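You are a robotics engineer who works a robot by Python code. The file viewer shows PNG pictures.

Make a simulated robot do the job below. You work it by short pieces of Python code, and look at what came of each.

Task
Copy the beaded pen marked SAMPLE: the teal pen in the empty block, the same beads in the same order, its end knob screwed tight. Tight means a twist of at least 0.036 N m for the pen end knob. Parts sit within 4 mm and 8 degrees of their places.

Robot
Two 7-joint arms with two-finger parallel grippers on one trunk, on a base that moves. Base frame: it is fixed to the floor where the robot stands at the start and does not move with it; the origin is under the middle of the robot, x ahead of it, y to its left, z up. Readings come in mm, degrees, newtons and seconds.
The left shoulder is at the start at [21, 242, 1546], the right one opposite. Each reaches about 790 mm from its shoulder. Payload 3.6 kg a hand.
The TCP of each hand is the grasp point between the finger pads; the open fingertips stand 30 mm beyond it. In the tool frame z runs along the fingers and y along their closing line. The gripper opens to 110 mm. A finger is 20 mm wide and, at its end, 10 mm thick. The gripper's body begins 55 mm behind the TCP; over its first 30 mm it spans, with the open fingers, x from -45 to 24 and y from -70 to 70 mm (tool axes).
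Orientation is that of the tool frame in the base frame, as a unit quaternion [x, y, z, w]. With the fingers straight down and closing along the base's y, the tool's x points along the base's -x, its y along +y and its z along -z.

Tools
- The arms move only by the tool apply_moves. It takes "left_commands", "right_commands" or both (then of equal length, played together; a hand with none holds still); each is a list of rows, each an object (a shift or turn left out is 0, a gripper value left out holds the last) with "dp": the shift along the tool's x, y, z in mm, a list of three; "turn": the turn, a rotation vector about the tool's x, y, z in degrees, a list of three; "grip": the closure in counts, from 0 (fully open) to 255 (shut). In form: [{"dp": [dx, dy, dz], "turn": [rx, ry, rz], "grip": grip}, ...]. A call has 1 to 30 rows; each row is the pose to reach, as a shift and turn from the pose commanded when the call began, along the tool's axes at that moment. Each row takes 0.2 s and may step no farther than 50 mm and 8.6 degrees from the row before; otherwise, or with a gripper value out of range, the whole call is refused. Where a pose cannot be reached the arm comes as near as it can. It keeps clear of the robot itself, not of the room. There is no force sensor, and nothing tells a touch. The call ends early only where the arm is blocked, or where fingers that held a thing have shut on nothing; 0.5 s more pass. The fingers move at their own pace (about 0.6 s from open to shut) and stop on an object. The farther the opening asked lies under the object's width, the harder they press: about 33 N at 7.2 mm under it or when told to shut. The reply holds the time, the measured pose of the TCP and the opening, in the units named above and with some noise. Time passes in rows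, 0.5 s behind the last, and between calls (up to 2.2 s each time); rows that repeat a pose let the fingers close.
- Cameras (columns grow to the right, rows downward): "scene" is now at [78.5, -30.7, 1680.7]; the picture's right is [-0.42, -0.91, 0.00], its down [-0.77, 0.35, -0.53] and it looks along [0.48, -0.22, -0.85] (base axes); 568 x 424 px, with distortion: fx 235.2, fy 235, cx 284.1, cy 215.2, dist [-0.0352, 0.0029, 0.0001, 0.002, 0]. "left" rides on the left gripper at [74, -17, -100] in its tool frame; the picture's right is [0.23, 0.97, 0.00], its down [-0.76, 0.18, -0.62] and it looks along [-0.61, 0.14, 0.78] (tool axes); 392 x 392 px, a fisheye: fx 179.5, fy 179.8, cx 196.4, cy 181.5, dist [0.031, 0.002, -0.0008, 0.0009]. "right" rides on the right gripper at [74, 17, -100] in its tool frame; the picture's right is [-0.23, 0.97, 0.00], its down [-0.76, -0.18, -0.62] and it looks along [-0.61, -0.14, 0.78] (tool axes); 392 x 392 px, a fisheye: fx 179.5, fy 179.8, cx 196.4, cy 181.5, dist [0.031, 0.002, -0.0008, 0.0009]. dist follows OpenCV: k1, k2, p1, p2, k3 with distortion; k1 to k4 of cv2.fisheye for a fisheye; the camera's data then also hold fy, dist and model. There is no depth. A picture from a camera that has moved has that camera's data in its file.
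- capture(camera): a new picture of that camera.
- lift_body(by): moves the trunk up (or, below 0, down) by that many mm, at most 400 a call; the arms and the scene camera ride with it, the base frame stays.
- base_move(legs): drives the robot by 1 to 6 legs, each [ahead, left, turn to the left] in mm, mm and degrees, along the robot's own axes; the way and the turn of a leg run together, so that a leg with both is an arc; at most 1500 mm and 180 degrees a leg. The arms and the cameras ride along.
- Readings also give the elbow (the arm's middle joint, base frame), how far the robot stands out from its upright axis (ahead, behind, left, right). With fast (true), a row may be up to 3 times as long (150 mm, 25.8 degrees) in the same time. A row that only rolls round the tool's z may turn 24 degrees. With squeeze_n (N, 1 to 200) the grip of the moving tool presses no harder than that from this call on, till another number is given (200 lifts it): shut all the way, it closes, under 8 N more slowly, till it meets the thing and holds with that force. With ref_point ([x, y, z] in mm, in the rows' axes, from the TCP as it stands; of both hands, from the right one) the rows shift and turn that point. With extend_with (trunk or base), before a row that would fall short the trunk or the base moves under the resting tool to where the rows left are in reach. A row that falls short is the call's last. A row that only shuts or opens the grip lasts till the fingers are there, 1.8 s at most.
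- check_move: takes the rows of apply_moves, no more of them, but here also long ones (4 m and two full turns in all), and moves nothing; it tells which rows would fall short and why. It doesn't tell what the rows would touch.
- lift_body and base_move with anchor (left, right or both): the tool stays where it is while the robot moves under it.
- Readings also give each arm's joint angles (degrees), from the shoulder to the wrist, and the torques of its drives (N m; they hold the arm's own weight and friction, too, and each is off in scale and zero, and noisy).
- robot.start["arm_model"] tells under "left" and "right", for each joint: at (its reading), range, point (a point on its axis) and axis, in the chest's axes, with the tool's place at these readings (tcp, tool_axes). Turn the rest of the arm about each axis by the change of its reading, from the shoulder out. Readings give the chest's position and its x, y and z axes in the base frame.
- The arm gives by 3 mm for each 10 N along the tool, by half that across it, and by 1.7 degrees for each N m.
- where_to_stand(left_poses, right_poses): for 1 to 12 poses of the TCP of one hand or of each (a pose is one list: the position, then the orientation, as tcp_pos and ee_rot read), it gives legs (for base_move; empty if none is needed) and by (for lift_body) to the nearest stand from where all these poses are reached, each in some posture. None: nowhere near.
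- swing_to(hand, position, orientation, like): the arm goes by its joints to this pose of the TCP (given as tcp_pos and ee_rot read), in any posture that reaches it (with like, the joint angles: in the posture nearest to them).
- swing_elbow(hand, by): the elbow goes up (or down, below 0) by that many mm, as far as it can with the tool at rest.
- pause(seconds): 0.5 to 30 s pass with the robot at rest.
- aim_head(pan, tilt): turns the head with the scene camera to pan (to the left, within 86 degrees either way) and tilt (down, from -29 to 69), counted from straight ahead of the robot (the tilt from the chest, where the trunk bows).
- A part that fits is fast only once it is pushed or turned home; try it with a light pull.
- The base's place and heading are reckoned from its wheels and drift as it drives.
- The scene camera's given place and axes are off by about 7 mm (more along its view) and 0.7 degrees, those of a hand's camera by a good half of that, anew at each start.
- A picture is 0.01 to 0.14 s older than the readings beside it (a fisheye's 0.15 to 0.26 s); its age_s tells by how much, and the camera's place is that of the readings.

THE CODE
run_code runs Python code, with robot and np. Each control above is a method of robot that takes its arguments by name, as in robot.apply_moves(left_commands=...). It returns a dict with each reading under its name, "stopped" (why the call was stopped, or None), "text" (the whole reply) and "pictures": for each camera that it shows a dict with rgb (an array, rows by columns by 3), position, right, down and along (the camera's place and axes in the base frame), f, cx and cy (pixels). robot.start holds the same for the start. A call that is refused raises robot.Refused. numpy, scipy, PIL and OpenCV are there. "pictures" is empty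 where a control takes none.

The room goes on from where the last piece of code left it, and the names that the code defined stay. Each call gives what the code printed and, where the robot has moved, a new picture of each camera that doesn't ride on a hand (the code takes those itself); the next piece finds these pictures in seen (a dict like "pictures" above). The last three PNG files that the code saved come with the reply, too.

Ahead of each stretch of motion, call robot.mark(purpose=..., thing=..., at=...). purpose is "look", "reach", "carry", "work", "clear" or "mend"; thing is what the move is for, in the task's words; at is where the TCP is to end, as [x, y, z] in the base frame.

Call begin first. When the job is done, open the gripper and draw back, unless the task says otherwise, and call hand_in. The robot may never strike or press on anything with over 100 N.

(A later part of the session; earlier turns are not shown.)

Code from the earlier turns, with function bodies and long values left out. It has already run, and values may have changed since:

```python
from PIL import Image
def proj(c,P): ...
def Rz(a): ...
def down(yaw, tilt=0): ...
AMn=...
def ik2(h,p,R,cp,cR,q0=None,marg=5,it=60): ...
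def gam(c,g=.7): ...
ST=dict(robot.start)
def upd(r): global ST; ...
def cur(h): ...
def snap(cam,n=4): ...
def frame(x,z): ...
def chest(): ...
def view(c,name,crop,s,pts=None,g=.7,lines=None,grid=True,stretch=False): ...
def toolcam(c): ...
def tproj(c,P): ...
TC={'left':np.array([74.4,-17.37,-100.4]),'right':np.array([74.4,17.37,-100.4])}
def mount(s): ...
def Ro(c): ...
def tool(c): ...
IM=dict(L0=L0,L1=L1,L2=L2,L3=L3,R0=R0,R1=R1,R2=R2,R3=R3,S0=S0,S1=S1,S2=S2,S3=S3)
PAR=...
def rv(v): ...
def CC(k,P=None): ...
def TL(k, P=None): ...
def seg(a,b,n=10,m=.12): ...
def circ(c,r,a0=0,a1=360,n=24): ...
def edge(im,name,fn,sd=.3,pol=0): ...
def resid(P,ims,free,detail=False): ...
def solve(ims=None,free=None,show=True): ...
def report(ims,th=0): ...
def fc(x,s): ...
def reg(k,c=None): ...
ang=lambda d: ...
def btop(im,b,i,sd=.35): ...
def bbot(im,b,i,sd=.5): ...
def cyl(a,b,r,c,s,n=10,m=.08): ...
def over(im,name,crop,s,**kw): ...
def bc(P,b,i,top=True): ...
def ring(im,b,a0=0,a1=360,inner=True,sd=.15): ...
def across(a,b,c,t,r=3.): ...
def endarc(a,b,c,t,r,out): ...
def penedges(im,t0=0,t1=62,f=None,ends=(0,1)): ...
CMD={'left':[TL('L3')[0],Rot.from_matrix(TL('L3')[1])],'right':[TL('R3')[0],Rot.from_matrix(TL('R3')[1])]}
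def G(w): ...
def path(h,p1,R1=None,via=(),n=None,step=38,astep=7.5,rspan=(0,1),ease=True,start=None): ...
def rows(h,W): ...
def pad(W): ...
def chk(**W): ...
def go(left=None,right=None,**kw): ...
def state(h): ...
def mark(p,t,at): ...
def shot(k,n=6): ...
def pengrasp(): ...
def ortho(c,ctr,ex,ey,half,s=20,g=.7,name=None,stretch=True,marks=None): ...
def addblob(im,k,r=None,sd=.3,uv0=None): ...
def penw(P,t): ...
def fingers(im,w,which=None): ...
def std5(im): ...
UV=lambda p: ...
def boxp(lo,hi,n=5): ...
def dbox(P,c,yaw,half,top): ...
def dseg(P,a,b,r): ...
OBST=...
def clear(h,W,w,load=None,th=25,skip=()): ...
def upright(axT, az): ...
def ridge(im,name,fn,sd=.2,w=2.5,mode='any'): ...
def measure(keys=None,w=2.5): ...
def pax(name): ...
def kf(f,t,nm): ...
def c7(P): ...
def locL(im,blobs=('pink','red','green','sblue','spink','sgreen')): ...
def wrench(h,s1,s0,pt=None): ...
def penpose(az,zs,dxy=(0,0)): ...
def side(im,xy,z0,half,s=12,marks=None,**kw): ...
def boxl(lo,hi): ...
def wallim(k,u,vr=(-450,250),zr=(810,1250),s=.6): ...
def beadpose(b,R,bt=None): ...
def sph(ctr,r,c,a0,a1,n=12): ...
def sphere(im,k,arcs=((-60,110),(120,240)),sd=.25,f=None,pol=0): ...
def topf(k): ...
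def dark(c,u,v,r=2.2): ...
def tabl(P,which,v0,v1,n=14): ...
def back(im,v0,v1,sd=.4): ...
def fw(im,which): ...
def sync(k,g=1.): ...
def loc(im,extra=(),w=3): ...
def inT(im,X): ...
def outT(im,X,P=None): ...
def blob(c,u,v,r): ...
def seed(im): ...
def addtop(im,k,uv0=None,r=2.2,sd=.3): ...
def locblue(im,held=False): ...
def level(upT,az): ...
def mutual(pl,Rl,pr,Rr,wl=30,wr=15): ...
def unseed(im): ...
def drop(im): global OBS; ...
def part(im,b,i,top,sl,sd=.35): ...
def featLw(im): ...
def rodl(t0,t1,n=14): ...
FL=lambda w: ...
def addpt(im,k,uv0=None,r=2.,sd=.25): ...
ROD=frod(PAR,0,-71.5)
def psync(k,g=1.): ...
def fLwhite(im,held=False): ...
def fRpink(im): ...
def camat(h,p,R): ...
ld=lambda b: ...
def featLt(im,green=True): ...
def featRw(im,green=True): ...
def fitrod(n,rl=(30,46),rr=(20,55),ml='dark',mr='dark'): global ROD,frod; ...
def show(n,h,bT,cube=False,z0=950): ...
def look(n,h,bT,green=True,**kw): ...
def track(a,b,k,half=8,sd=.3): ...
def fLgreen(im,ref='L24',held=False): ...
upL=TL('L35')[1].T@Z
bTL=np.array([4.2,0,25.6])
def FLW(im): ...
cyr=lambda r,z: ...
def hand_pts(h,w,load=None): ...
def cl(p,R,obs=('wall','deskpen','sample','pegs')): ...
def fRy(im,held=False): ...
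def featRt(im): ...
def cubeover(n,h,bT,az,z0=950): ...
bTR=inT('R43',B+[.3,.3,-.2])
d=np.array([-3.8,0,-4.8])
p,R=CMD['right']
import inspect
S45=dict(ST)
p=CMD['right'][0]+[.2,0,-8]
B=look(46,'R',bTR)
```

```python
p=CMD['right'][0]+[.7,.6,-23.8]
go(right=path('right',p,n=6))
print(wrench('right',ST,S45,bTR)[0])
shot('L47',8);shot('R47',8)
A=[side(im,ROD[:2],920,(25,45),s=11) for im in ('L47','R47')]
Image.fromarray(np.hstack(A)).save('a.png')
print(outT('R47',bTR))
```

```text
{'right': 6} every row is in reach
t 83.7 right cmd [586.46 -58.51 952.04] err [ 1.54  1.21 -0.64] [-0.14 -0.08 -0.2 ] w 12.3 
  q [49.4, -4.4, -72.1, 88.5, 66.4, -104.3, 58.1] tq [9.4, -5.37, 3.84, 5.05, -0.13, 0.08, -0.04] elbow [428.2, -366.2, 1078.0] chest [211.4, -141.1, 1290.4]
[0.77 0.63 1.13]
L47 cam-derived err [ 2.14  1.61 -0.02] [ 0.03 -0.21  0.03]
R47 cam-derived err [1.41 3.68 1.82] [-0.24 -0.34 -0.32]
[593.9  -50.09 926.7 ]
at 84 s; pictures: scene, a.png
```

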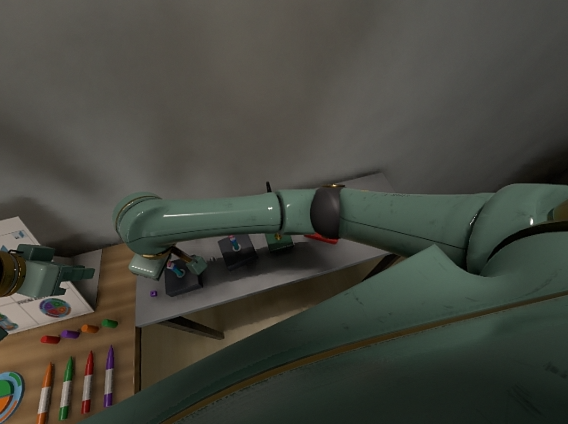

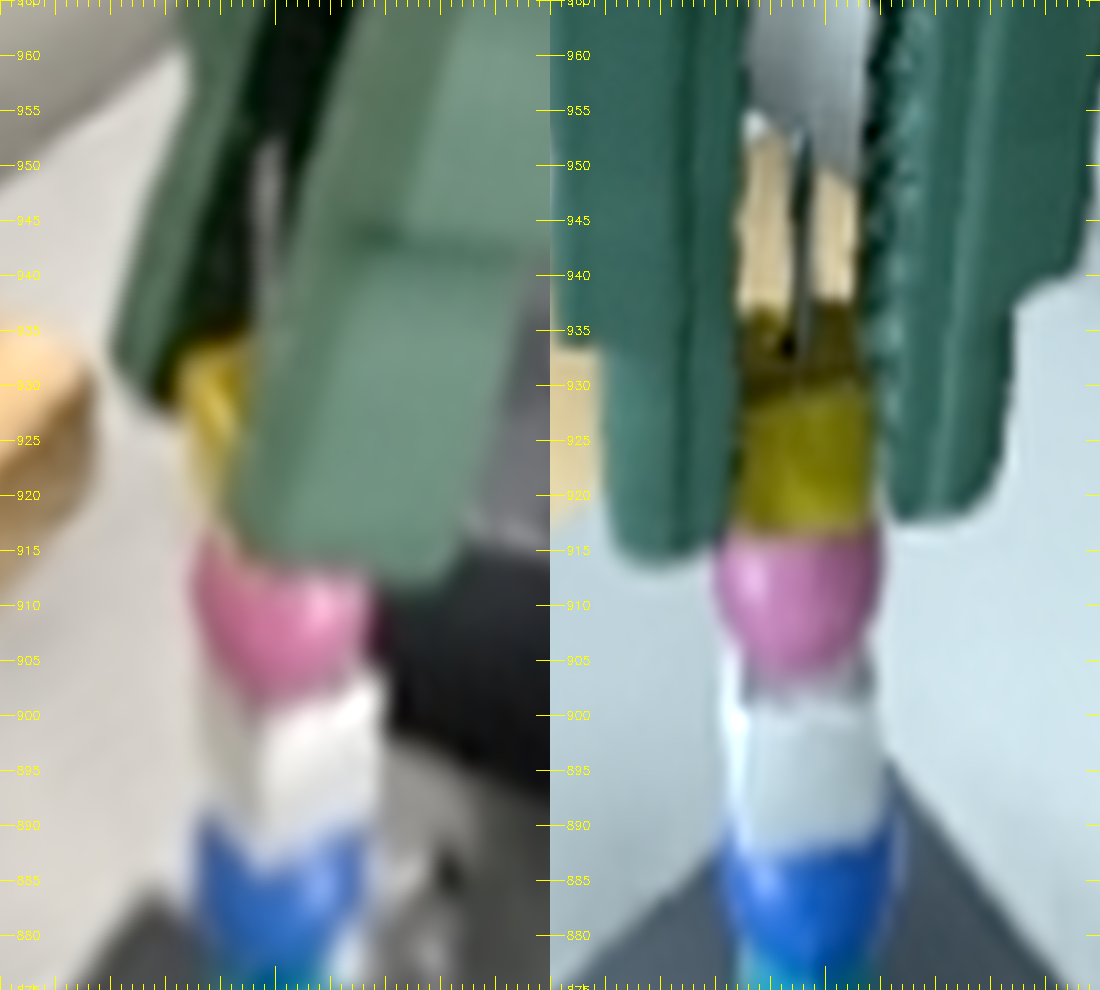

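```python
STACK=932
p=CMD['right'][0].copy();hd=Rz(45).apply([1,0,0])
pwR_=np.array([500,-150,1002.]);RwR_=down(12,20)
WR=[[p,CMD['right'][1],G(30)]]+path('right',pwR_,RwR_,via=[p-12*hd+[0,0,25],p-25*hd+[0,0,60]],rspan=(.3,1),n=9)
clear('right',WR,30)
RtL=level(upL,-45);pL=beadpose(ROD+[0,0,14],RtL,bTL)-[1.5,2.5,0]
WL=path('left',pL,RtL,via=[pL+[3,20,14]],n=8)
WL=[[CMD['left'][0],CMD['left'][1],None]]*6+WL
clear('left',WL,15,ld(bTL))
W=pad({'left':WL,'right':WR})
print([round(mutual(a[0],a[1],b[0],b[1],15,30)) for a,b in zip(W['left'],W['right'])])
chk(left=WL,right=WR)
print(pL)
for k in IM:
    if k[0]=='L' and 'cmd' in IM[k] and 'n'+k in PAR:
        print(k,IM[k]['cmd'][0],TL(k)[0]-IM[k]['cmd'][0])
```

```text
clearance {('fing', 'mypen'): (5.9, 1)}
clearance {('fing', 'mypen'): (8.9, 14), ('load', 'mypen'): (6.7, 14)}
[81, 82, 83, 88, 102, 118, 124, 123, 116, 106, 87, 69, 55, 47]
{'left': 14, 'right': 14} every row is in reach
[589.73 -51.58 990.48]
L4 [675.43 -36.52 855.24] [-2.38 -1.61 -0.43]
L5 [675.94 -34.87 831.39] [-0.11  1.73  0.77]
L6 [675.93 -34.26 830.61] [ 1.96 -0.97 -1.73]
L7 [583.15 -31.22 918.09] [ 1.06  0.03 -2.57]
L8 [583.27 -30.63 892.68] [-0.89  0.54  4.13]
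L9 [577.36 -35.12 892.68] [ 0.66 -0.82 -1.47]
L10 [577.26 -34.92 876.98] [-0.25 -0.68  3.32]
L11 [577.56 -34.72 871.18] [-1.45 -0.37  6.89]
L12 [577.16 -35.12 880.18] [-0.19 -0.49 -0.55]
L13 [577.16 -35.12 881.88] [ 0.2  -0.31 -1.05]
L14 [577.26 -35.02 876.98] [-0.35 -0.08  2.62]
L15 [583.62  39.33 950.  ] [ 1.41 -1.18 -0.71]
L20 [584.18  38.79 949.83] [ 0.89 -0.94 -1.39]
L21 [584.18  38.79 949.83] [ 0.82 -0.95 -1.26]
L22 [584.18  38.79 949.83] [ 0.78 -0.9  -1.29]
L23 [584.18  38.79 949.83] [ 0.68 -0.8  -1.29]
L24 [735.72 -57.49 851.08] [-0.56  0.25  2.49]
L25 [735.85 -57.42 833.09] [-2.02 -0.47  0.2 ]
L26 [737.47 -57.05 832.85] [-1.75 -0.21 -0.63]
L27 [737.47 -57.05 832.85] [ 0.02 -0.7  -1.32]
L28 [591.71 -49.82 990.5 ] [ 1.06 -1.24 -1.48]
L29 [591.56 -48.49 985.77] [ 1.51  0.45 -1.75]
L30 [590.96 -49.39 983.57] [ 1.14  0.48 -0.16]
L31 [591.36 -49.89 977.07] [ 1.06 -0.23 -0.35]
L32 [591.16 -48.89 925.27] [-0.43 -0.22 -0.48]
L33 [763.01  -0.34 849.52] [-1.72 -0.01  0.56]
L34 [763.01  -0.34 833.02] [-0.23 -0.31 -0.03]
L35 [763.22   0.11 833.02] [-0.02 -0.68 -1.18]
L36 [ 622.   85. 1000.] [3.11 3.7  0.1 ]
L37 [ 622.   85. 1000.] [2.3  3.97 0.6 ]
L38 [ 622.   85. 1000.] [2.3  3.77 0.53]
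L39 [ 622.   85. 1000.] [1.7  2.87 0.34]
L40 [ 622.   85. 1000.] [1.98 2.77 0.1 ]
L43 [ 622.   85. 1000.] [2.27 3.68 0.37]
L44 [ 622.   85. 1000.] [2.2  3.64 0.12]
L45 [ 622.   85. 1000.] [2.29 3.67 0.25]
L46 [ 622.   85. 1000.] [2.28 3.63 0.24]
L47 [ 622.   85. 1000.] [ 2.19  2.32 -0.3 ]
at 84 s; pictures: scene
```

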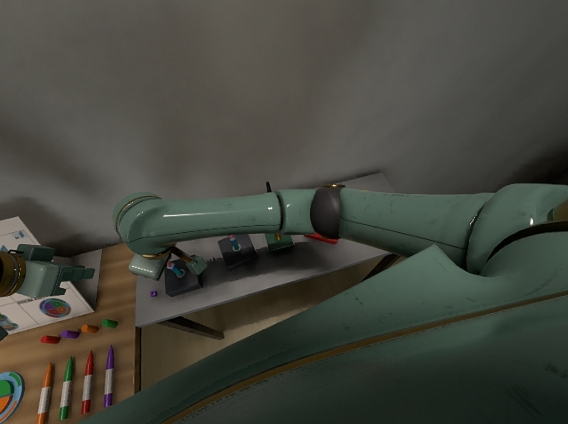

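```python
mark('clear','yellow bead',pwR_)
go(right=WR)
pL=beadpose(ROD+[0,0,13],RtL,bTL)-[1.1,0,-.5]
WL=path('left',pL,RtL,via=[pL+[3,20,14]],n=7)
mark('carry','green bead',beadpose([594.6,-52.3,938.7],RtL,bTL))
go(left=WL)
shot('L48',8);shot('R48',8)
Image.fromarray(np.hstack([view(CC(im),None,(0,0,392,392),2) for im in ('L48','R48')])).save('a.png')
```

```text
{'right': 10} every row is in reach
t 86.4 right cmd [ 500. -150. 1002.] err [3.  1.8 2.1] [-0.02 -0.16  0.12] w 30.4 
  q [50.3, 8.0, -76.8, 121.4, 87.0, -141.8, 126.7] tq [8.92, -3.76, 4.66, 4.26, -0.23, -0.03, -0.13] elbow [420.7, -428.0, 1074.5] chest [211.8, -141.2, 1289.9]
{'left': 7} every row is in reach
t 88.3 left cmd [590.13 -49.08 989.98] err [1.97 0.38 0.12] [ 0.07 -0.27 -0.07] w 14.7 
  q [45.7, 44.9, -60.0, 127.1, 80.8, -103.3, 64.3] tq [9.11, 3.27, 5.17, 4.61, -0.13, 0.39, -0.08] elbow [460.2, 272.2, 1121.8] chest [211.8, -141.2, 1289.9]
L48 cam-derived err [ 2.38 -0.93  0.25] [ 0.02 -0.31  0.09]
R48 cam-derived err [2.26 3.21 1.08] [-0.24 -0.16  0.16]
at 88 s; pictures: scene, a.png
```

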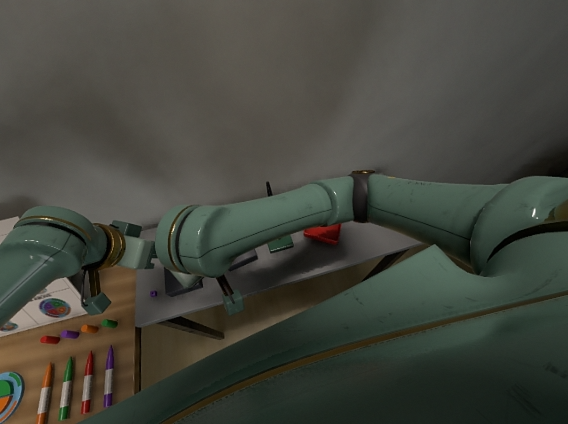

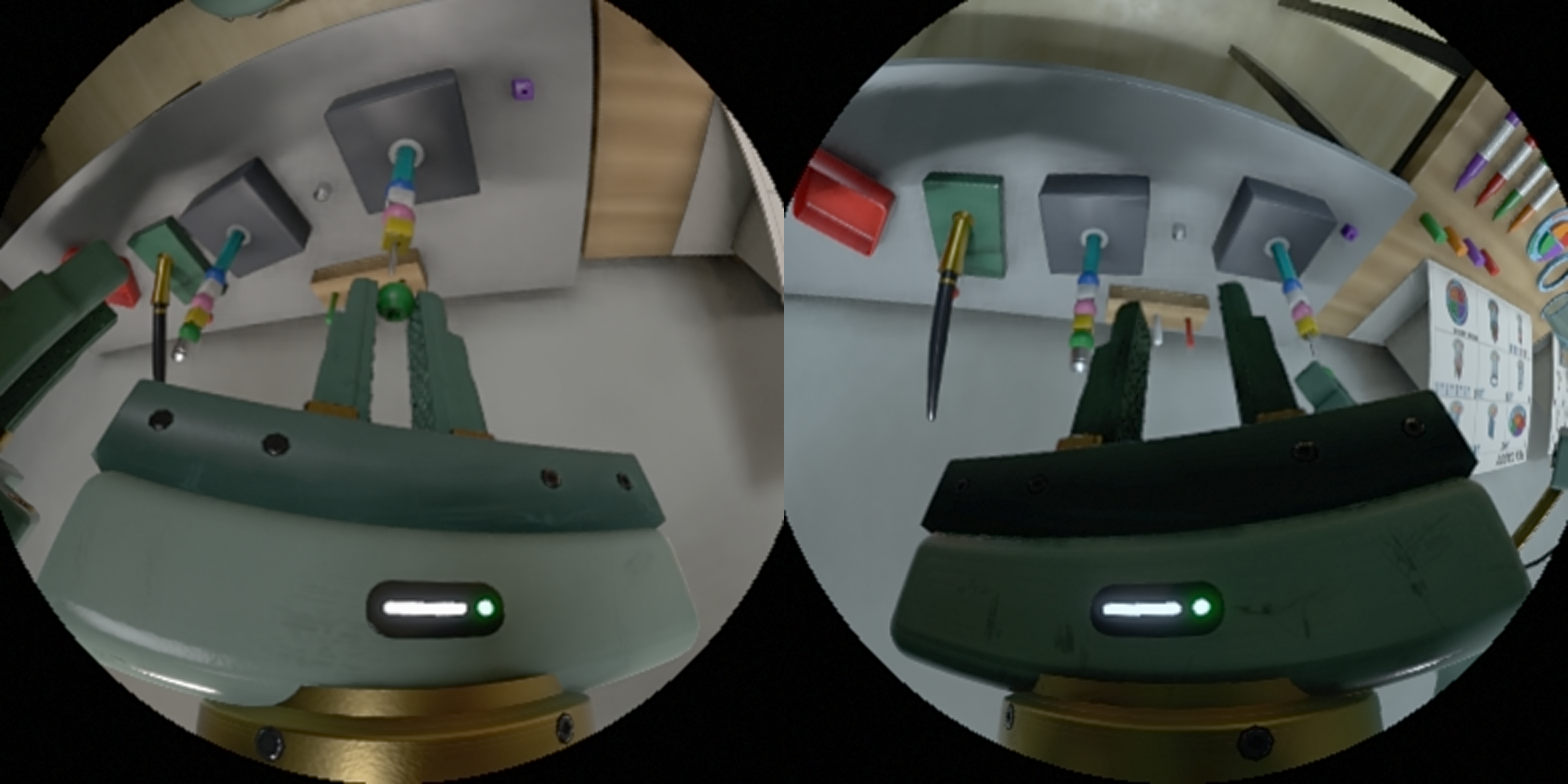

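```python
def featLt(im,green=True):
    addblob(im,'purple',sd=.4);solve([im],['n'+im],show=False)
    ring(im,0,20,250,inner=False);ring(im,1,0,200,sd=.25);btop(im,0,2);btop(im,0,0);part(im,0,3,1,slice(0,8));part(im,1,3,1,slice(0,11))
def featRw(im,green=True):
    addblob(im,'purple',sd=.4);solve([im],['n'+im],show=False)
    ring(im,0,100,320,inner=False);ring(im,1,60,290);btop(im,0,2);bbot(im,0,1);bbot(im,1,1);btop(im,1,0);btop(im,1,2);part(im,1,3,1,slice(0,6));part(im,0,3,1,slice(8,16))
featLt('L48');featRw('R48');loc('L48',w=2.5);loc('R48',w=2.5)
ROD0=ROD.copy()
B=show(48,'L',bTL)
```

```text
L48 purple blob off [-1.79  0.46]
R48 purple blob off [0.57 0.41]
cost 4.5
nL48 [ 0.29  2.54 -0.16  0.08 -0.04  0.02] +- [0.59 0.55 0.59 0.12 0.13 0.09]
L48 vis-cmd [2.74 1.74 0.07] [ 0.1  -0.35  0.11]
cost 5.3
nR48 [ 1.14 -1.3  -0.61 -0.05  0.03  0.05] +- [0.58 0.68 0.56 0.11 0.13 0.1 ]
R48 vis-cmd [3.36 1.93 0.41] [-0.29 -0.13  0.22]
bead [596.4  -50.84 964.58] minus rod top [ 1.8   1.79 13.58]
at 88 s; pictures: a.png
```

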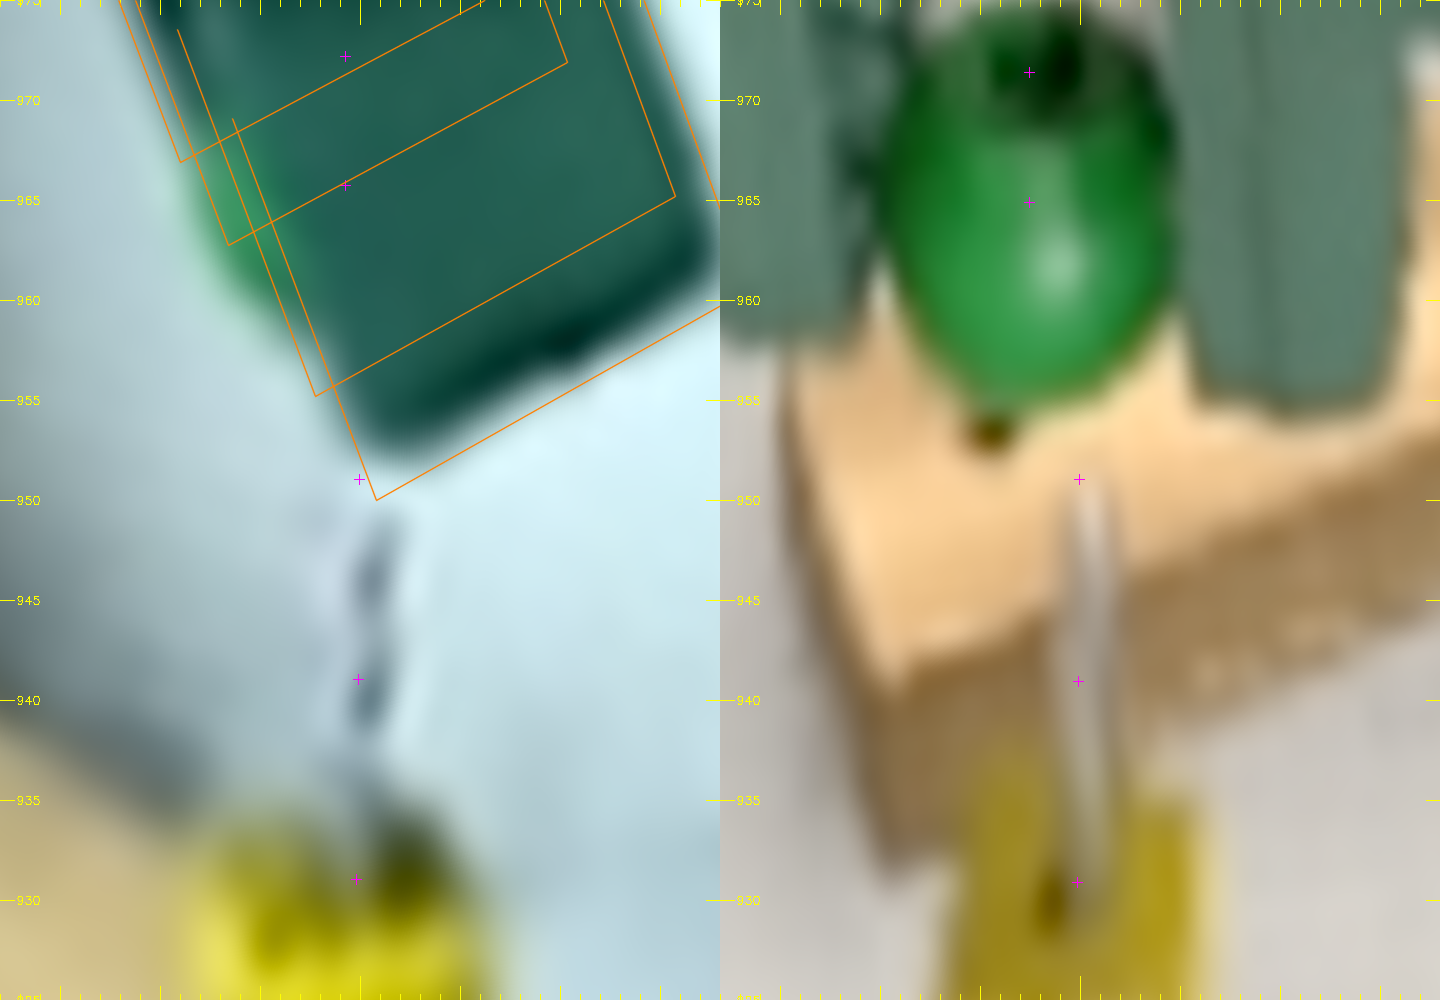

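```python
p=CMD['left'][0]+[-1.7,-2.3,-5]
go(left=path('left',p,n=3))
S49=dict(ST)
B=look(49,'L',bTL)
```

```text
{'left': 3} every row is in reach
t 89.1 left cmd [588.43 -51.38 984.98] err [1.37 1.28 0.02] [ 0.07 -0.27 -0.07] w 14.7 
  q [45.0, 44.5, -60.4, 127.0, 79.7, -103.0, 64.4] tq [9.77, 2.25, 5.11, 4.83, -0.09, 0.37, 0.0] elbow [462.3, 265.9, 1114.7] chest [211.8, -141.3, 1289.9]
L49 cam-derived err [ 1.55 -0.96 -0.37] [ 0.01 -0.22 -0.13]
R49 cam-derived err [2.25 3.   1.06] [-0.23 -0.15  0.16]
L49 purple blob off [-1.09  0.07]
R49 purple blob off [0.34 0.37]
cost 4.0
nL49 [ 0.38  2.09  0.51  0.01 -0.09  0.2 ] +- [0.6  0.52 0.58 0.12 0.14 0.1 ]
L49 vis-cmd [2.24 1.43 0.26] [ 0.03 -0.32  0.07]
cost 5.2
nR49 [ 1.17 -1.11 -0.59 -0.03  0.03  0.07] +- [0.58 0.68 0.55 0.11 0.13 0.1 ]
R49 vis-cmd [3.37 1.97 0.4 ] [-0.26 -0.11  0.23]
bead [594.19 -53.48 959.78] minus rod top [-0.41 -0.85  8.78]
at 89 s; pictures: scene, a.png
```

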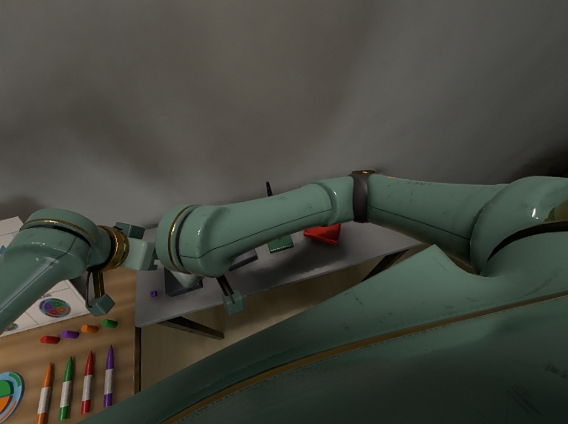

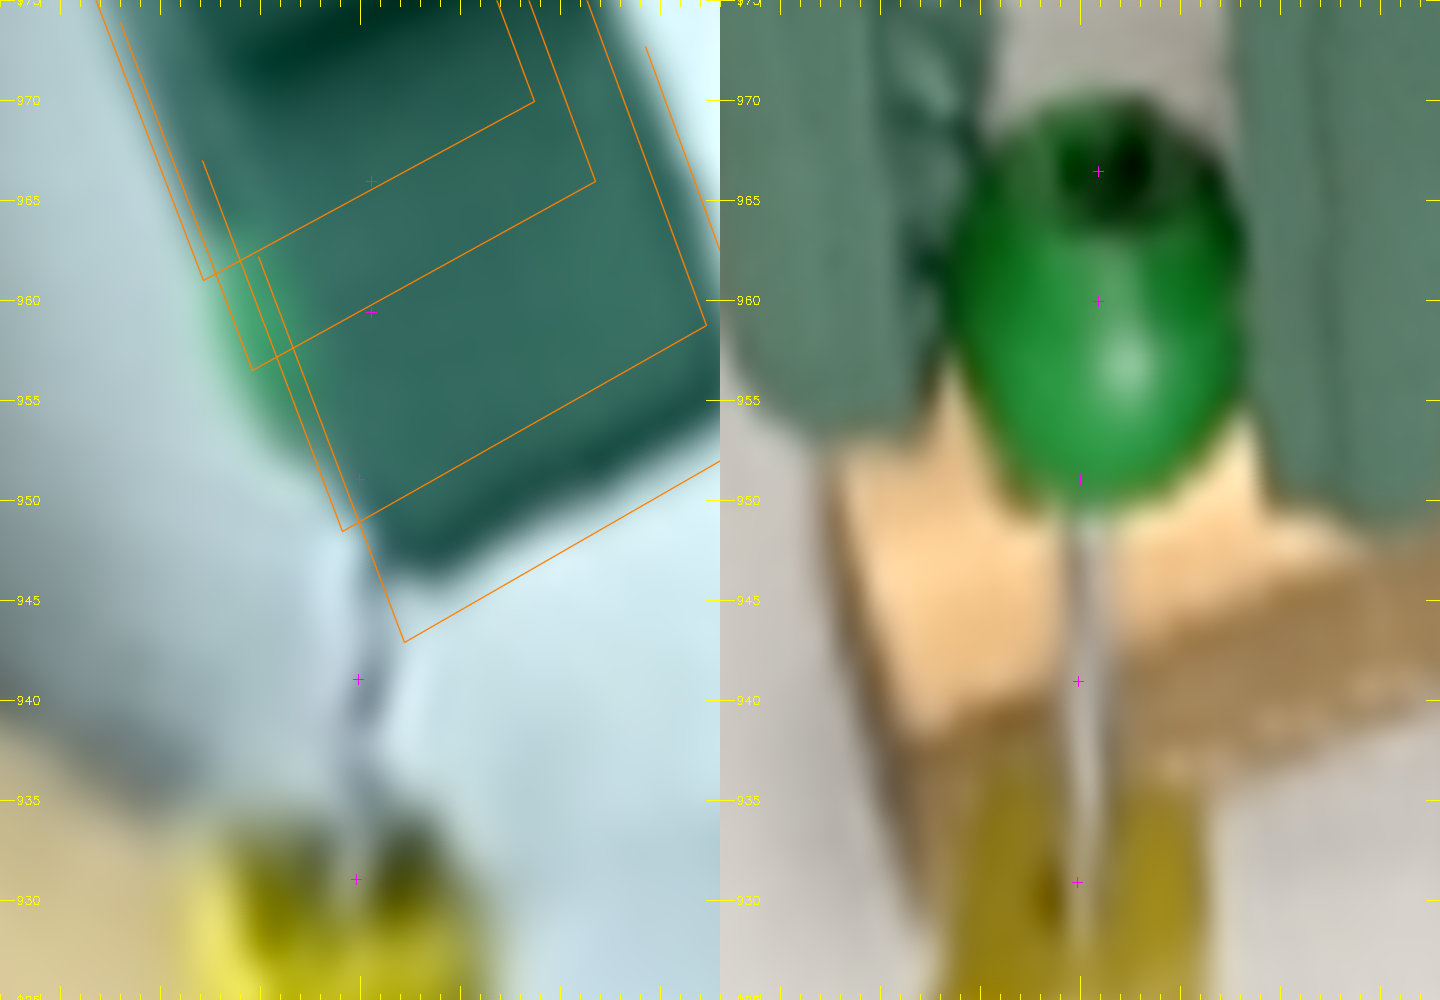

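```python
p0=CMD['left'][0];p=p0+[.55,.25,-9]
go(left=path('left',p,via=[p0+[.55,.25,-1]],n=5))
print(wrench('left',ST,S49,bTL)[0])
B=look(50,'L',bTL)
```

```text
{'left': 5} every row is in reach
t 90.5 left cmd [588.98 -51.13 975.98] err [2.22 1.33 0.22] [ 0.09 -0.16  0.03] w 14.7 
  q [43.9, 44.3, -60.6, 126.1, 77.8, -101.6, 63.2] tq [9.06, 3.56, 5.3, 5.27, -0.04, 0.33, -0.01] elbow [457.6, 267.1, 1110.6] chest [211.8, -141.2, 1289.9]
[ 0.71 -0.95 -0.42]
L50 cam-derived err [ 1.78 -2.    0.58] [ 0.02 -0.19  0.08]
R50 cam-derived err [2.26 3.1  1.06] [-0.23 -0.15  0.16]
L50 purple blob off [-0.13  0.28]
R50 purple blob off [0.37 0.38]
cost 2.9
nL50 [ 0.47  1.87 -0.7   0.04 -0.02  0.02] +- [0.55 0.47 0.56 0.11 0.13 0.09]
L50 vis-cmd [ 2.29 -0.06 -0.13] [ 0.06 -0.21  0.09]
cost 5.3
nR50 [ 1.12 -1.23 -0.58 -0.03  0.03  0.07] +- [0.58 0.68 0.55 0.11 0.13 0.1 ]
R50 vis-cmd [3.33 1.96 0.44] [-0.26 -0.13  0.23]
bead [594.74 -54.71 950.38] minus rod top [ 0.14 -2.08 -0.62]
at 91 s; pictures: scene, a.png
```

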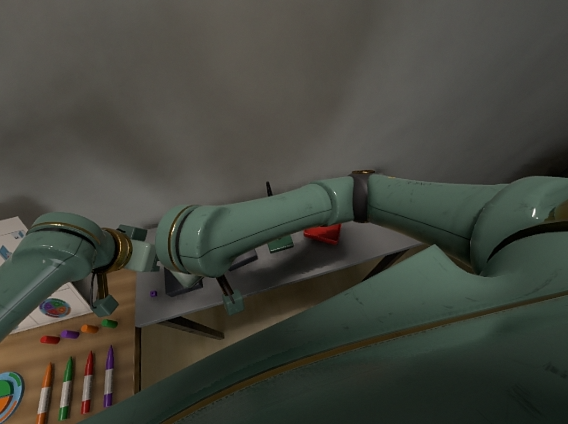

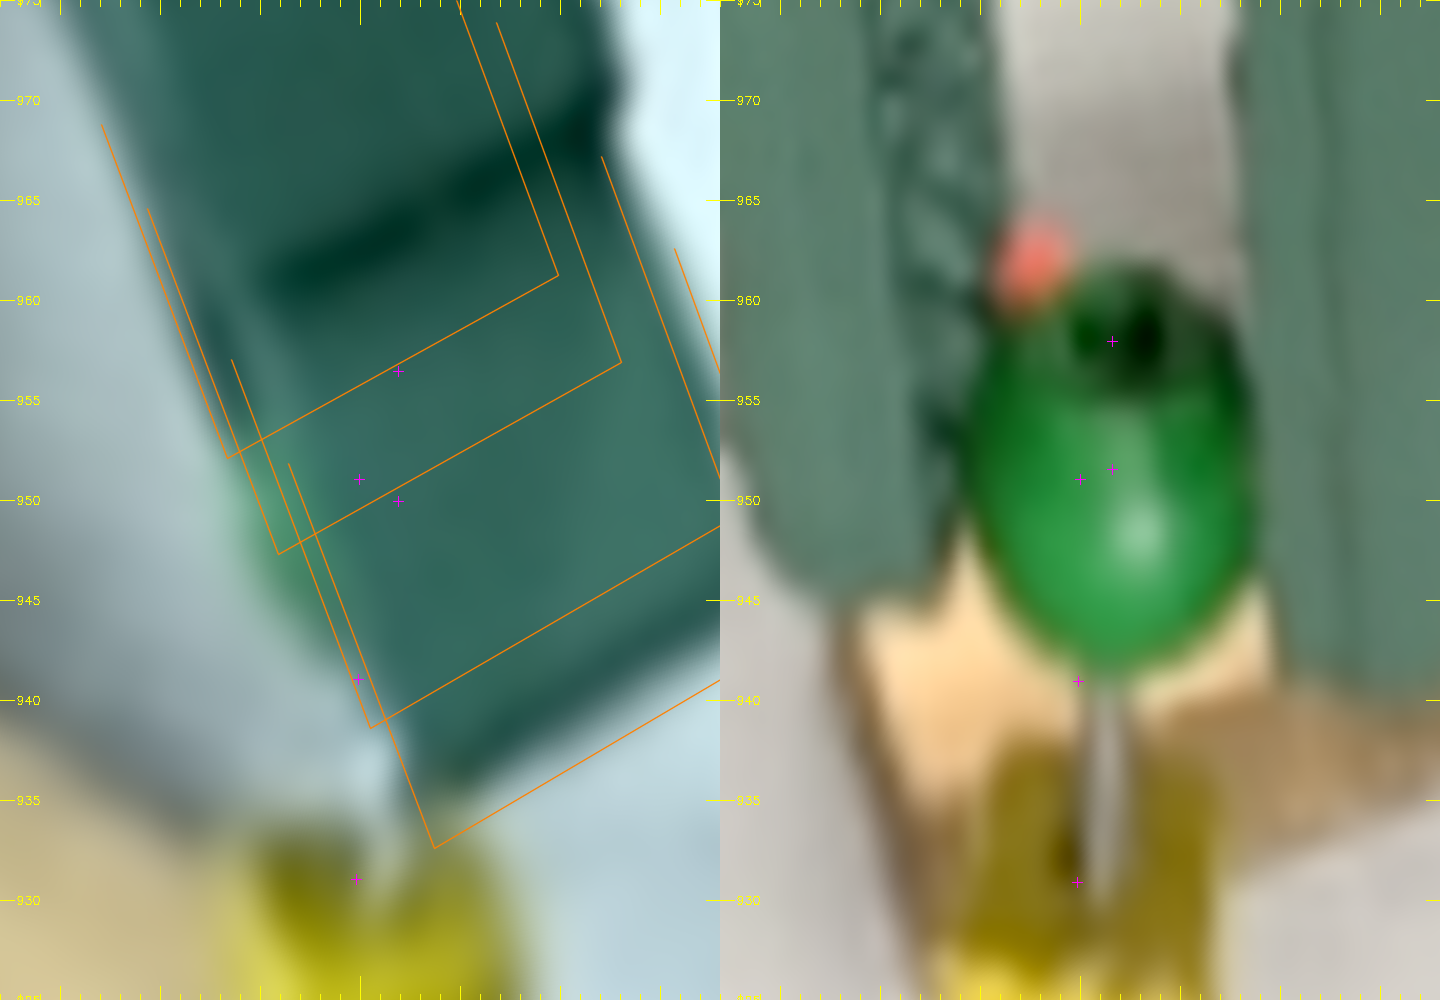

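```python
p0=CMD['left'][0];p=p0+[-.1,1.7,-11.2]
go(left=path('left',p,n=4))
print(wrench('left',ST,S49,bTL)[0])
B=look(51,'L',bTL,z0=940)
```

```text
{'left': 4} every row is in reach
t 91.6 left cmd [588.88 -49.43 964.78] err [1.22 2.13 0.22] [ 0.09 -0.16  0.03] w 14.7 
  q [42.4, 44.4, -60.7, 125.1, 75.6, -99.5, 61.3] tq [9.6, 3.48, 4.31, 5.36, -0.05, 0.33, -0.03] elbow [452.2, 271.0, 1106.2] chest [211.8, -141.2, 1289.9]
[ 0.62 -0.79 -0.08]
L51 cam-derived err [ 1.36 -1.09 -0.14] [ 0.11 -0.18  0.07]
R51 cam-derived err [2.36 3.1  1.06] [-0.23 -0.15  0.16]
L51 purple blob off [0.01 0.12]
R51 purple blob off [0.3  0.44]
cost 3.2
nL51 [ 0.31  1.65 -0.4  -0.03 -0.03  0.05] +- [0.53 0.45 0.54 0.11 0.13 0.09]
L51 vis-cmd [ 1.76  0.6  -0.47] [ 0.09 -0.21  0.12]
cost 5.5
nR51 [ 1.05 -1.22 -0.57 -0.03  0.04  0.06] +- [0.58 0.68 0.55 0.11 0.13 0.1 ]
R51 vis-cmd [3.35 1.96 0.43] [-0.26 -0.12  0.22]
bead [594.12 -52.34 938.84] minus rod top [ -0.48   0.29 -12.16]
at 92 s; pictures: scene, a.png
```

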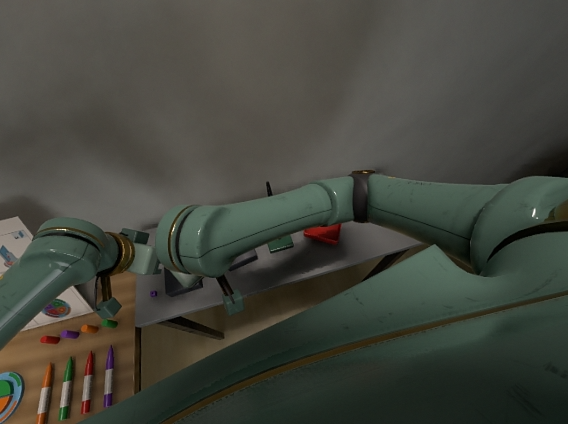

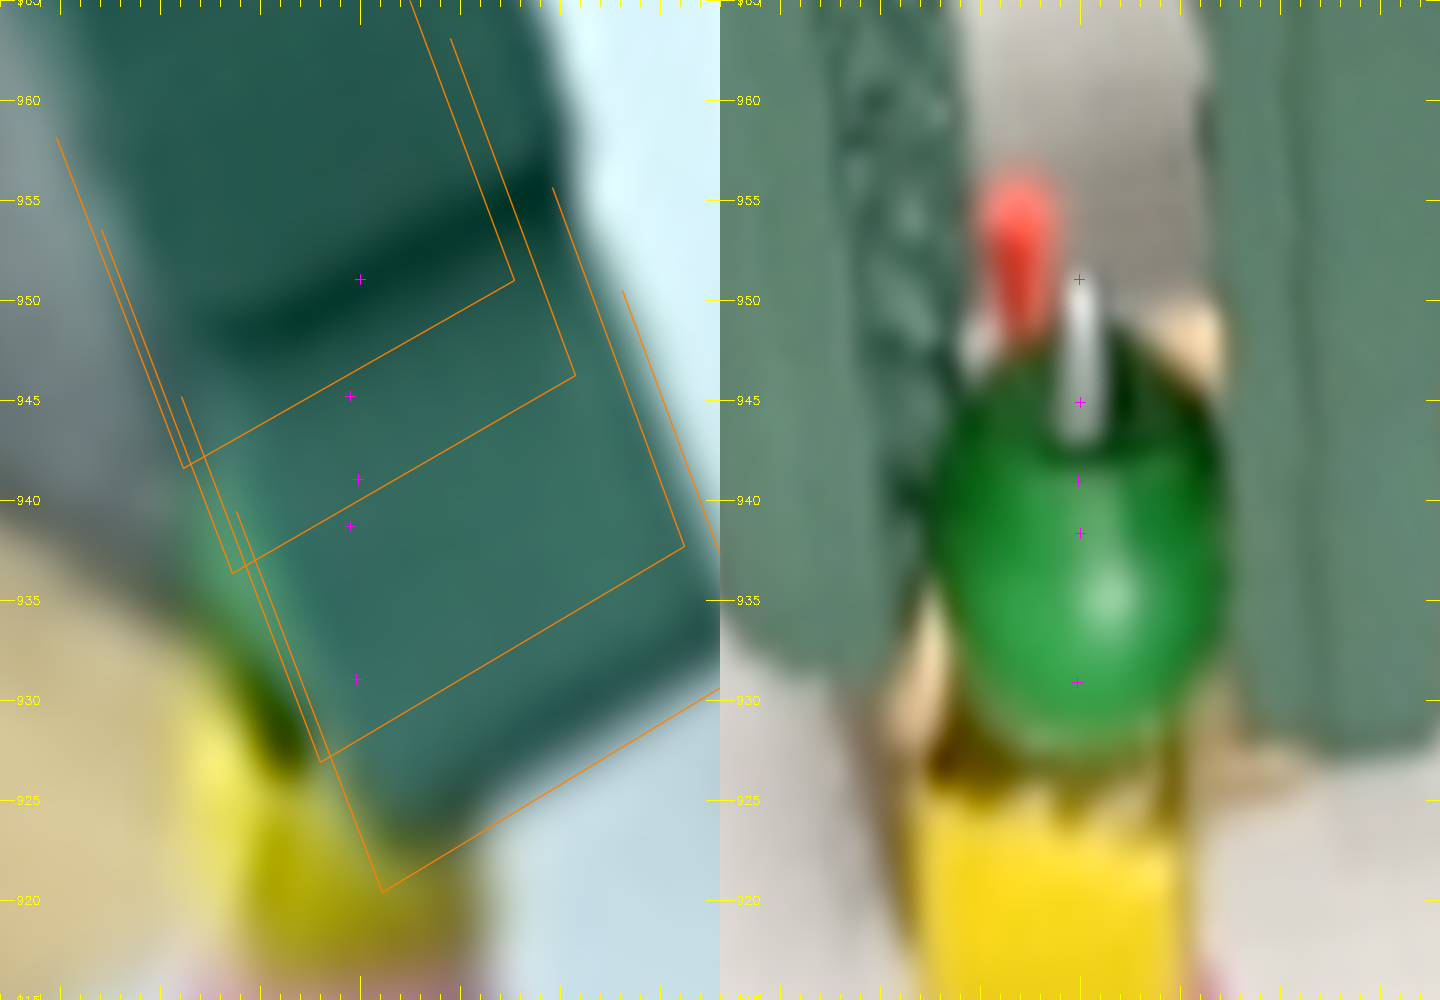

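```python
KN=np.array([598.4,-135.8])
ims=[k for k in IM if k[0] in 'LR' and 'n'+k in PAR]
L_=sorted([(round(float(np.linalg.norm(CC(k)['position']-np.r_[KN,808]))),k) for k in ims]);print(L_)
L2_=sorted([(round(float(np.linalg.norm(CC(k)['position']-np.r_[579.2,-207,953]))),k) for k in ims]);print(L2_[:12])
sel=['L51','R51','L14','L32','L15',L_[0][1],'R47','R46']
A=[side(im,KN,808,(14,18),s=13) for im in sel]
Image.fromarray(np.vstack([np.hstack(A[:4]),np.hstack(A[4:])])).save('a.png')
sel2=[L2_[0][1],L2_[3][1],'R51','L51']
A=[side(im,[579.2,-207],950,(14,22),s=13) for im in sel2]
Image.fromarray(np.hstack(A)).save('b.png');print(sel,sel2)
```

```text
[(174, 'L25'), (174, 'L26'), (174, 'L27'), (178, 'R40'), (180, 'R41'), (180, 'R42'), (187, 'L24'), (198, 'L34'), (199, 'L35'), (202, 'L6'), (204, 'L5'), (207, 'L33'), (218, 'L4'), (221, 'R23'), (225, 'L10'), (225, 'L11'), (225, 'L12'), (226, 'L13'), (226, 'L14'), (229, 'L9'), (234, 'R47'), (242, 'R39'), (243, 'L8'), (250, 'L7'), (253, 'L32'), (255, 'R46'), (262, 'R45'), (265, 'R44'), (267, 'R43'), (273, 'R22'), (276, 'R38'), (278, 'R21'), (282, 'R37'), (283, 'L51'), (284, 'R20'), (285, 'R36'), (290, 'L3'), (291, 'L50'), (292, 'L31'), (298, 'L30'), (299, 'L29'), (299, 'L49'), (301, 'L28'), (304, 'L48'), (309, 'L20'), (309, 'L21'), (309, 'L22'), (309, 'L23'), (310, 'L15'), (318, 'R25'), (320, 'R27'), (321, 'R26'), (324, 'R24'), (331, 'R48'), (331, 'R49'), (331, 'R50'), (331, 'R51'), (332, 'R19'), (332, 'R28'), (332, 'R29'), (332, 'R30'), (332, 'R31'), (332, 'R32'), (332, 'R33'), (333, 'R16'), (333, 'R17'), (333, 'R18'), (339, 'R15'), (388, 'L47'), (389, 'L36'), (389, 'L39'), (389, 'L40'), (389, 'L43'), (389, 'L44'), (389, 'L45'), (389, 'L46'), (390, 'L37'), (390, 'L38'), (406, 'R3'), (406, 'R4'), (417, 'L2'), (475, 'R1'), (483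, 'R2'), (563, 'R0'), (695, 'L1'), (759, 'L0')]
[(73, 'R40'), (97, 'R41'), (97, 'R42'), (136, 'R47'), (147, 'R46'), (152, 'R45'), (154, 'R43'), (155, 'R44'), (175, 'R23'), (183, 'R39'), (196, 'R22'), (199, 'R21')]
code22:8: RuntimeWarning: invalid value encountered in divide
  if stretch:lo,hi=np.percentile(a,[.2,99.8]);a=(a-lo)/(hi-lo)*255
code22:9: RuntimeWarning: invalid value encountered in cast
  a=np.clip(a,0,255).astype(np.uint8)
['L51', 'R51', 'L14', 'L32', 'L15', 'L25', 'R47', 'R46'] ['R40', 'R47', 'R51', 'L51']
at 92 s; pictures: a.png, b.png
```

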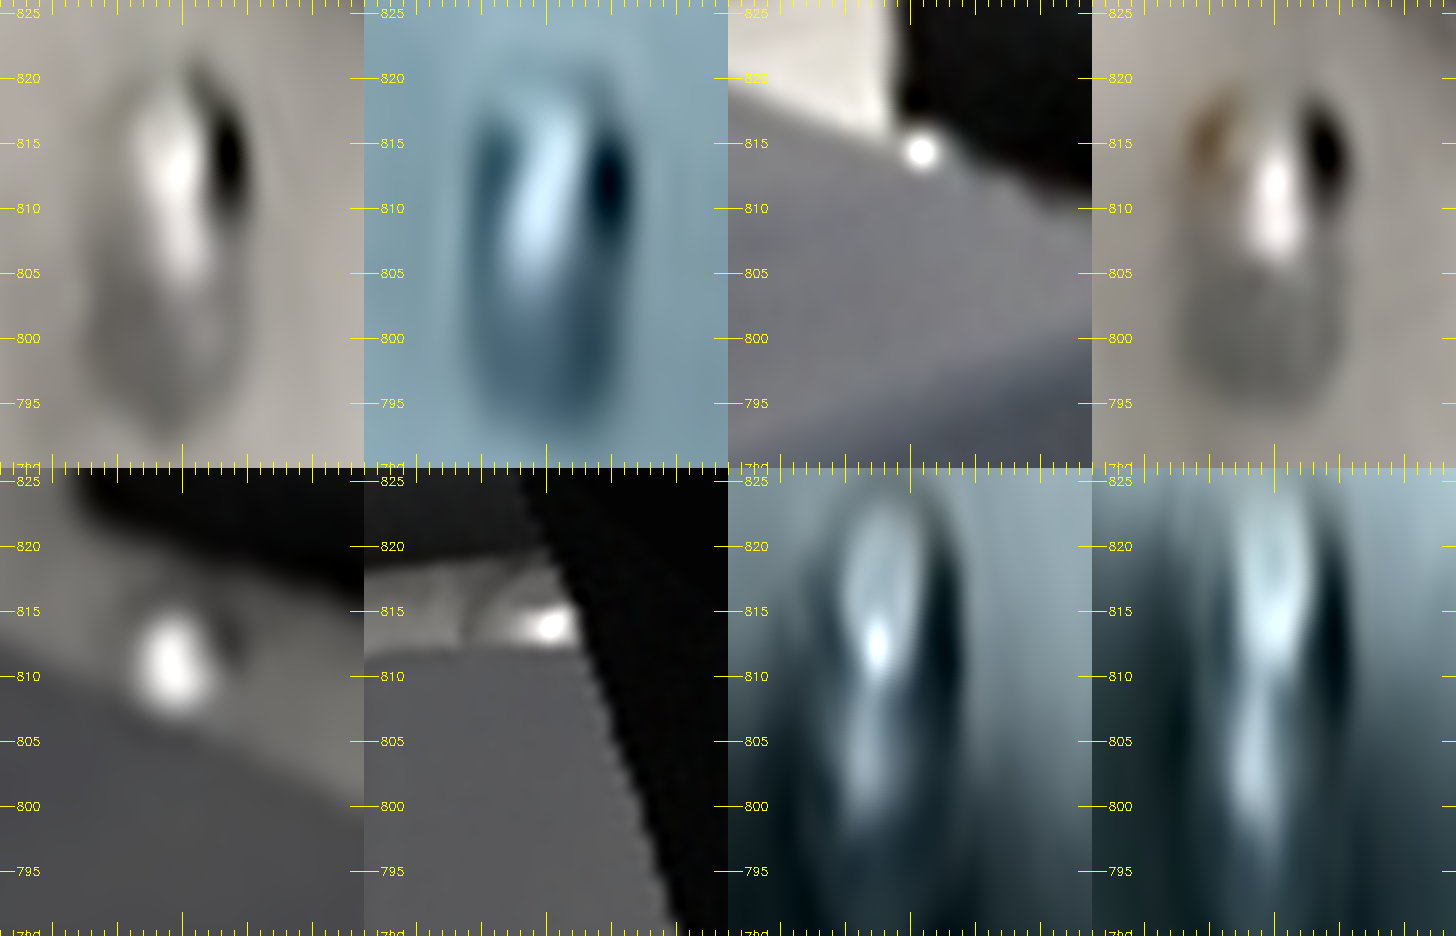

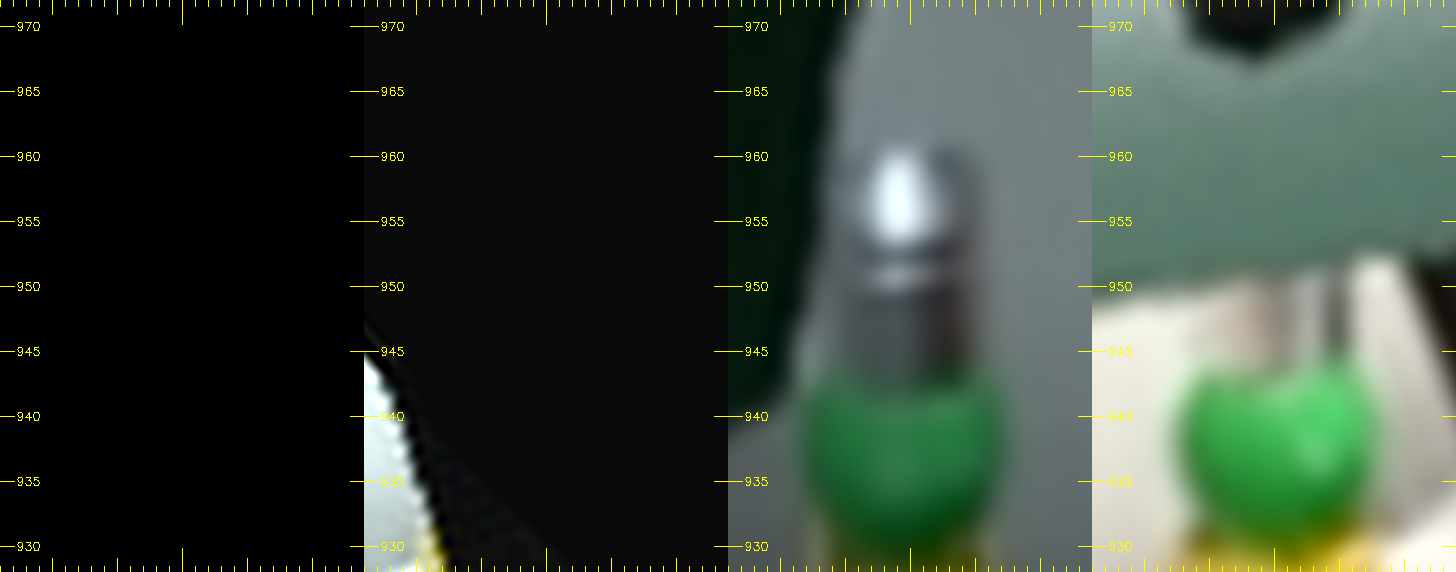

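```python
KN=np.array([599.3,-135.9]);STACK=945
D=hand_pts('right',28)
print(AMn['right']['rg'].T)
q0=np.array(ST['right_joint angles'])
for hd_ in range(-60,70,10):
    m={}
    for z in np.arange(833,1000,6):
        for k,P in D.items():
            Q=np.r_[KN,z]+down(hd_).apply(P)
            for o,fn in OBST.items():
                d=fn(Q).min()
                if o!='table' and d<m.get((k,o),35):m[(k,o)]=round(float(d))
    e,q=ik2('right',np.r_[KN,833],down(hd_),*chest(),q0)
    print(hd_,m,round(e,1),q.round())
for hd_ in (20,):
    e,q=ik2('right',np.r_[ROD[:2],980],down(hd_),*chest(),q0);print(e,q)
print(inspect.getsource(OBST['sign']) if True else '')
```

```text
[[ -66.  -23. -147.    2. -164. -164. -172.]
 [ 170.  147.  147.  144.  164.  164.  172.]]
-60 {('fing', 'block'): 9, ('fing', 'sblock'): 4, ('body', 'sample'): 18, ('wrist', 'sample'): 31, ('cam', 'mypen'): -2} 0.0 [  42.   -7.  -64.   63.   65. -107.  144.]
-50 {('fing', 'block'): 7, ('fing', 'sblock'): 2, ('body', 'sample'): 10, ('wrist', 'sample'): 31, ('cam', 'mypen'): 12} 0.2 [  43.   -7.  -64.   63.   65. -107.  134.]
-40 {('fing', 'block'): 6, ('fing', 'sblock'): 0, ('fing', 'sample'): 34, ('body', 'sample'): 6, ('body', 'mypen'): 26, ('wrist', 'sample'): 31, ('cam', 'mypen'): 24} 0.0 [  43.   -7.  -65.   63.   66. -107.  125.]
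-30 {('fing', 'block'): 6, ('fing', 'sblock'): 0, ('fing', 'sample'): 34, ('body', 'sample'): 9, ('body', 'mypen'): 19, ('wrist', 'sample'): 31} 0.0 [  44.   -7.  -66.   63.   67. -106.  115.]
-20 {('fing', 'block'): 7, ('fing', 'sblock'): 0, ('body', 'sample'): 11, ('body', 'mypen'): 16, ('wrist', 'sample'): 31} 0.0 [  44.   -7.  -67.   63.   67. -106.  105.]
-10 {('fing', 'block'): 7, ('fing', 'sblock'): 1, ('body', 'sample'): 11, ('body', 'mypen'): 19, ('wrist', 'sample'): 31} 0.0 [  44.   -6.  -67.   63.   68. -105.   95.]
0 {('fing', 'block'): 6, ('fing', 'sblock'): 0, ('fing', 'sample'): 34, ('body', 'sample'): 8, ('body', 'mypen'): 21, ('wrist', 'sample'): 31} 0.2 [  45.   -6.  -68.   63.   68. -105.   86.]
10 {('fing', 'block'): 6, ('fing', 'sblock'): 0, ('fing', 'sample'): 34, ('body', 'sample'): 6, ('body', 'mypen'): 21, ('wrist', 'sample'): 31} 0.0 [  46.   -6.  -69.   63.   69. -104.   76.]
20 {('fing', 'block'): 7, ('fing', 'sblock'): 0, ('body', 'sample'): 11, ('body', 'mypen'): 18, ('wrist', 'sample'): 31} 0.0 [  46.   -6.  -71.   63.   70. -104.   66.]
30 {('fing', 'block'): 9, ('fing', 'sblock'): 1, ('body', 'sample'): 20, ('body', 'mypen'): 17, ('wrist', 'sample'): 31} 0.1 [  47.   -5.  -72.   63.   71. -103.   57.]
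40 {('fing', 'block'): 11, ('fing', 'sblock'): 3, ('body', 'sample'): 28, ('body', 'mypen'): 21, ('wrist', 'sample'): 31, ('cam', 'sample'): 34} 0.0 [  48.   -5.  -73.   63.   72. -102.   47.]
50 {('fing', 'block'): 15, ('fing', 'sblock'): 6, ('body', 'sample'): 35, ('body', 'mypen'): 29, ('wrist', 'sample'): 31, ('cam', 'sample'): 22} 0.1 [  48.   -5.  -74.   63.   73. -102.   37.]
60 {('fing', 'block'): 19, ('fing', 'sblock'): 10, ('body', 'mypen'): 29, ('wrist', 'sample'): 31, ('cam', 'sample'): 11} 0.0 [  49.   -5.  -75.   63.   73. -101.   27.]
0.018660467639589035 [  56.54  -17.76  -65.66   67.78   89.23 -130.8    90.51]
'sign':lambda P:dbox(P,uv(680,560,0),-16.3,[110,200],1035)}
at 92 s; pictures: none, as the robot has not moved
```

```python
q0=np.array(ST['left_joint angles'])
def sweep(pl,Rl,z=976): return min(mutual(pl,Rl,np.r_[ROD[:2],z],down(a),30,30) for a in range(0,360,15))
c0=CC('L51');p0_,R0m=TL('L51')
for az_,dist,z,hd_,tl_ in [(135,90,980,-45,38),(120,95,980,-45,38),(110,100,980,-45,38),(100,105,980,-50,38),(100,105,975,-55,42),(90,110,975,-60,42),(110,100,985,-45,30),(100,110,985,-45,20)]:
    pl=np.r_[ROD[:2],z]+dist*Rz(az_).apply([1,0,0]);Rl=down(hd_,tl_)
    e,q=ik2('left',pl,Rl,*chest(),q0)
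    cam=pl+Rl.apply(TC['left']);v=ROD-cam
    px=[proj(c0,p0_+R0m@Rl.inv().apply(X-pl)).round() for X in (ROD,ROD+[0,0,15],np.r_[KN,808])]
    print((az_,dist,z,hd_,tl_),pl.round(),round(e,1),q.round(),'dist',round(np.linalg.norm(v)),'elev',round(np.degrees(np.arcsin(-v[2]/np.linalg.norm(v)))),'viewaz',round(np.degrees(np.arctan2(v[1],v[0]))),px,'sweep',round(sweep(pl,Rl)))
view(CC('L51'),'a.png',(0,0,392,392),2);
```

```text
(135, 90, 980, -45, 38) [531.  11. 980.] 20.5 [  4.  60. -33. 139.  54. -67.  40.] dist 220 elev 16 viewaz -40 [array([186., 170.]), array([184., 182.]), array([164., 100.])] sweep 11
(120, 95, 980, -45, 38) [547.  30. 980.] 8.9 [ 12.  69. -42. 139.  51. -59.  45.] dist 221 elev 16 viewaz -47 [array([166., 167.]), array([164., 179.]), array([151.,  98.])] sweep 12
(110, 100, 980, -45, 38) [560.  41. 980.] 0.0 [ 19.  74. -49. 139.  50. -56.  47.] dist 221 elev 16 viewaz -52 [array([151., 164.]), array([149., 176.]), array([142.,  96.])] sweep 14
(100, 105, 980, -50, 38) [576.  51. 980.] 0.0 [ 21.  75. -48. 134.  59. -50.  33.] dist 223 elev 16 viewaz -59 [array([143., 162.]), array([141., 174.]), array([140.,  98.])] sweep 15
(100, 105, 975, -55, 42) [576.  51. 975.] 0.1 [ 19.  77. -49. 132.  60. -39.  21.] dist 225 elev 13 viewaz -62 [array([150., 163.]), array([148., 175.]), array([148.,  95.])] sweep 25
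(90, 110, 975, -60, 42) [595.  57. 975.] 0.0 [ 23.  76. -49. 126.  76. -39.   3.] dist 226 elev 12 viewaz -70 [array([142., 161.]), array([139., 173.]), array([146.,  96.])] sweep 27
(110, 100, 985, -45, 30) [560.  41. 985.] 0.2 [ 27.  70. -51. 139.  64. -71.  48.] dist 223 elev 22 viewaz -52 [array([150., 171.]), array([148., 182.]), array([140., 111.])] sweep 2
(100, 110, 985, -45, 20) [576.  56. 985.] 0.1 [ 36.  67. -53. 133.  80. -85.  48.] dist 225 elev 27 viewaz -58 [array([131., 181.]), array([128., 192.]), array([127., 130.])] sweep 1
at 92 s; pictures: a.png
```

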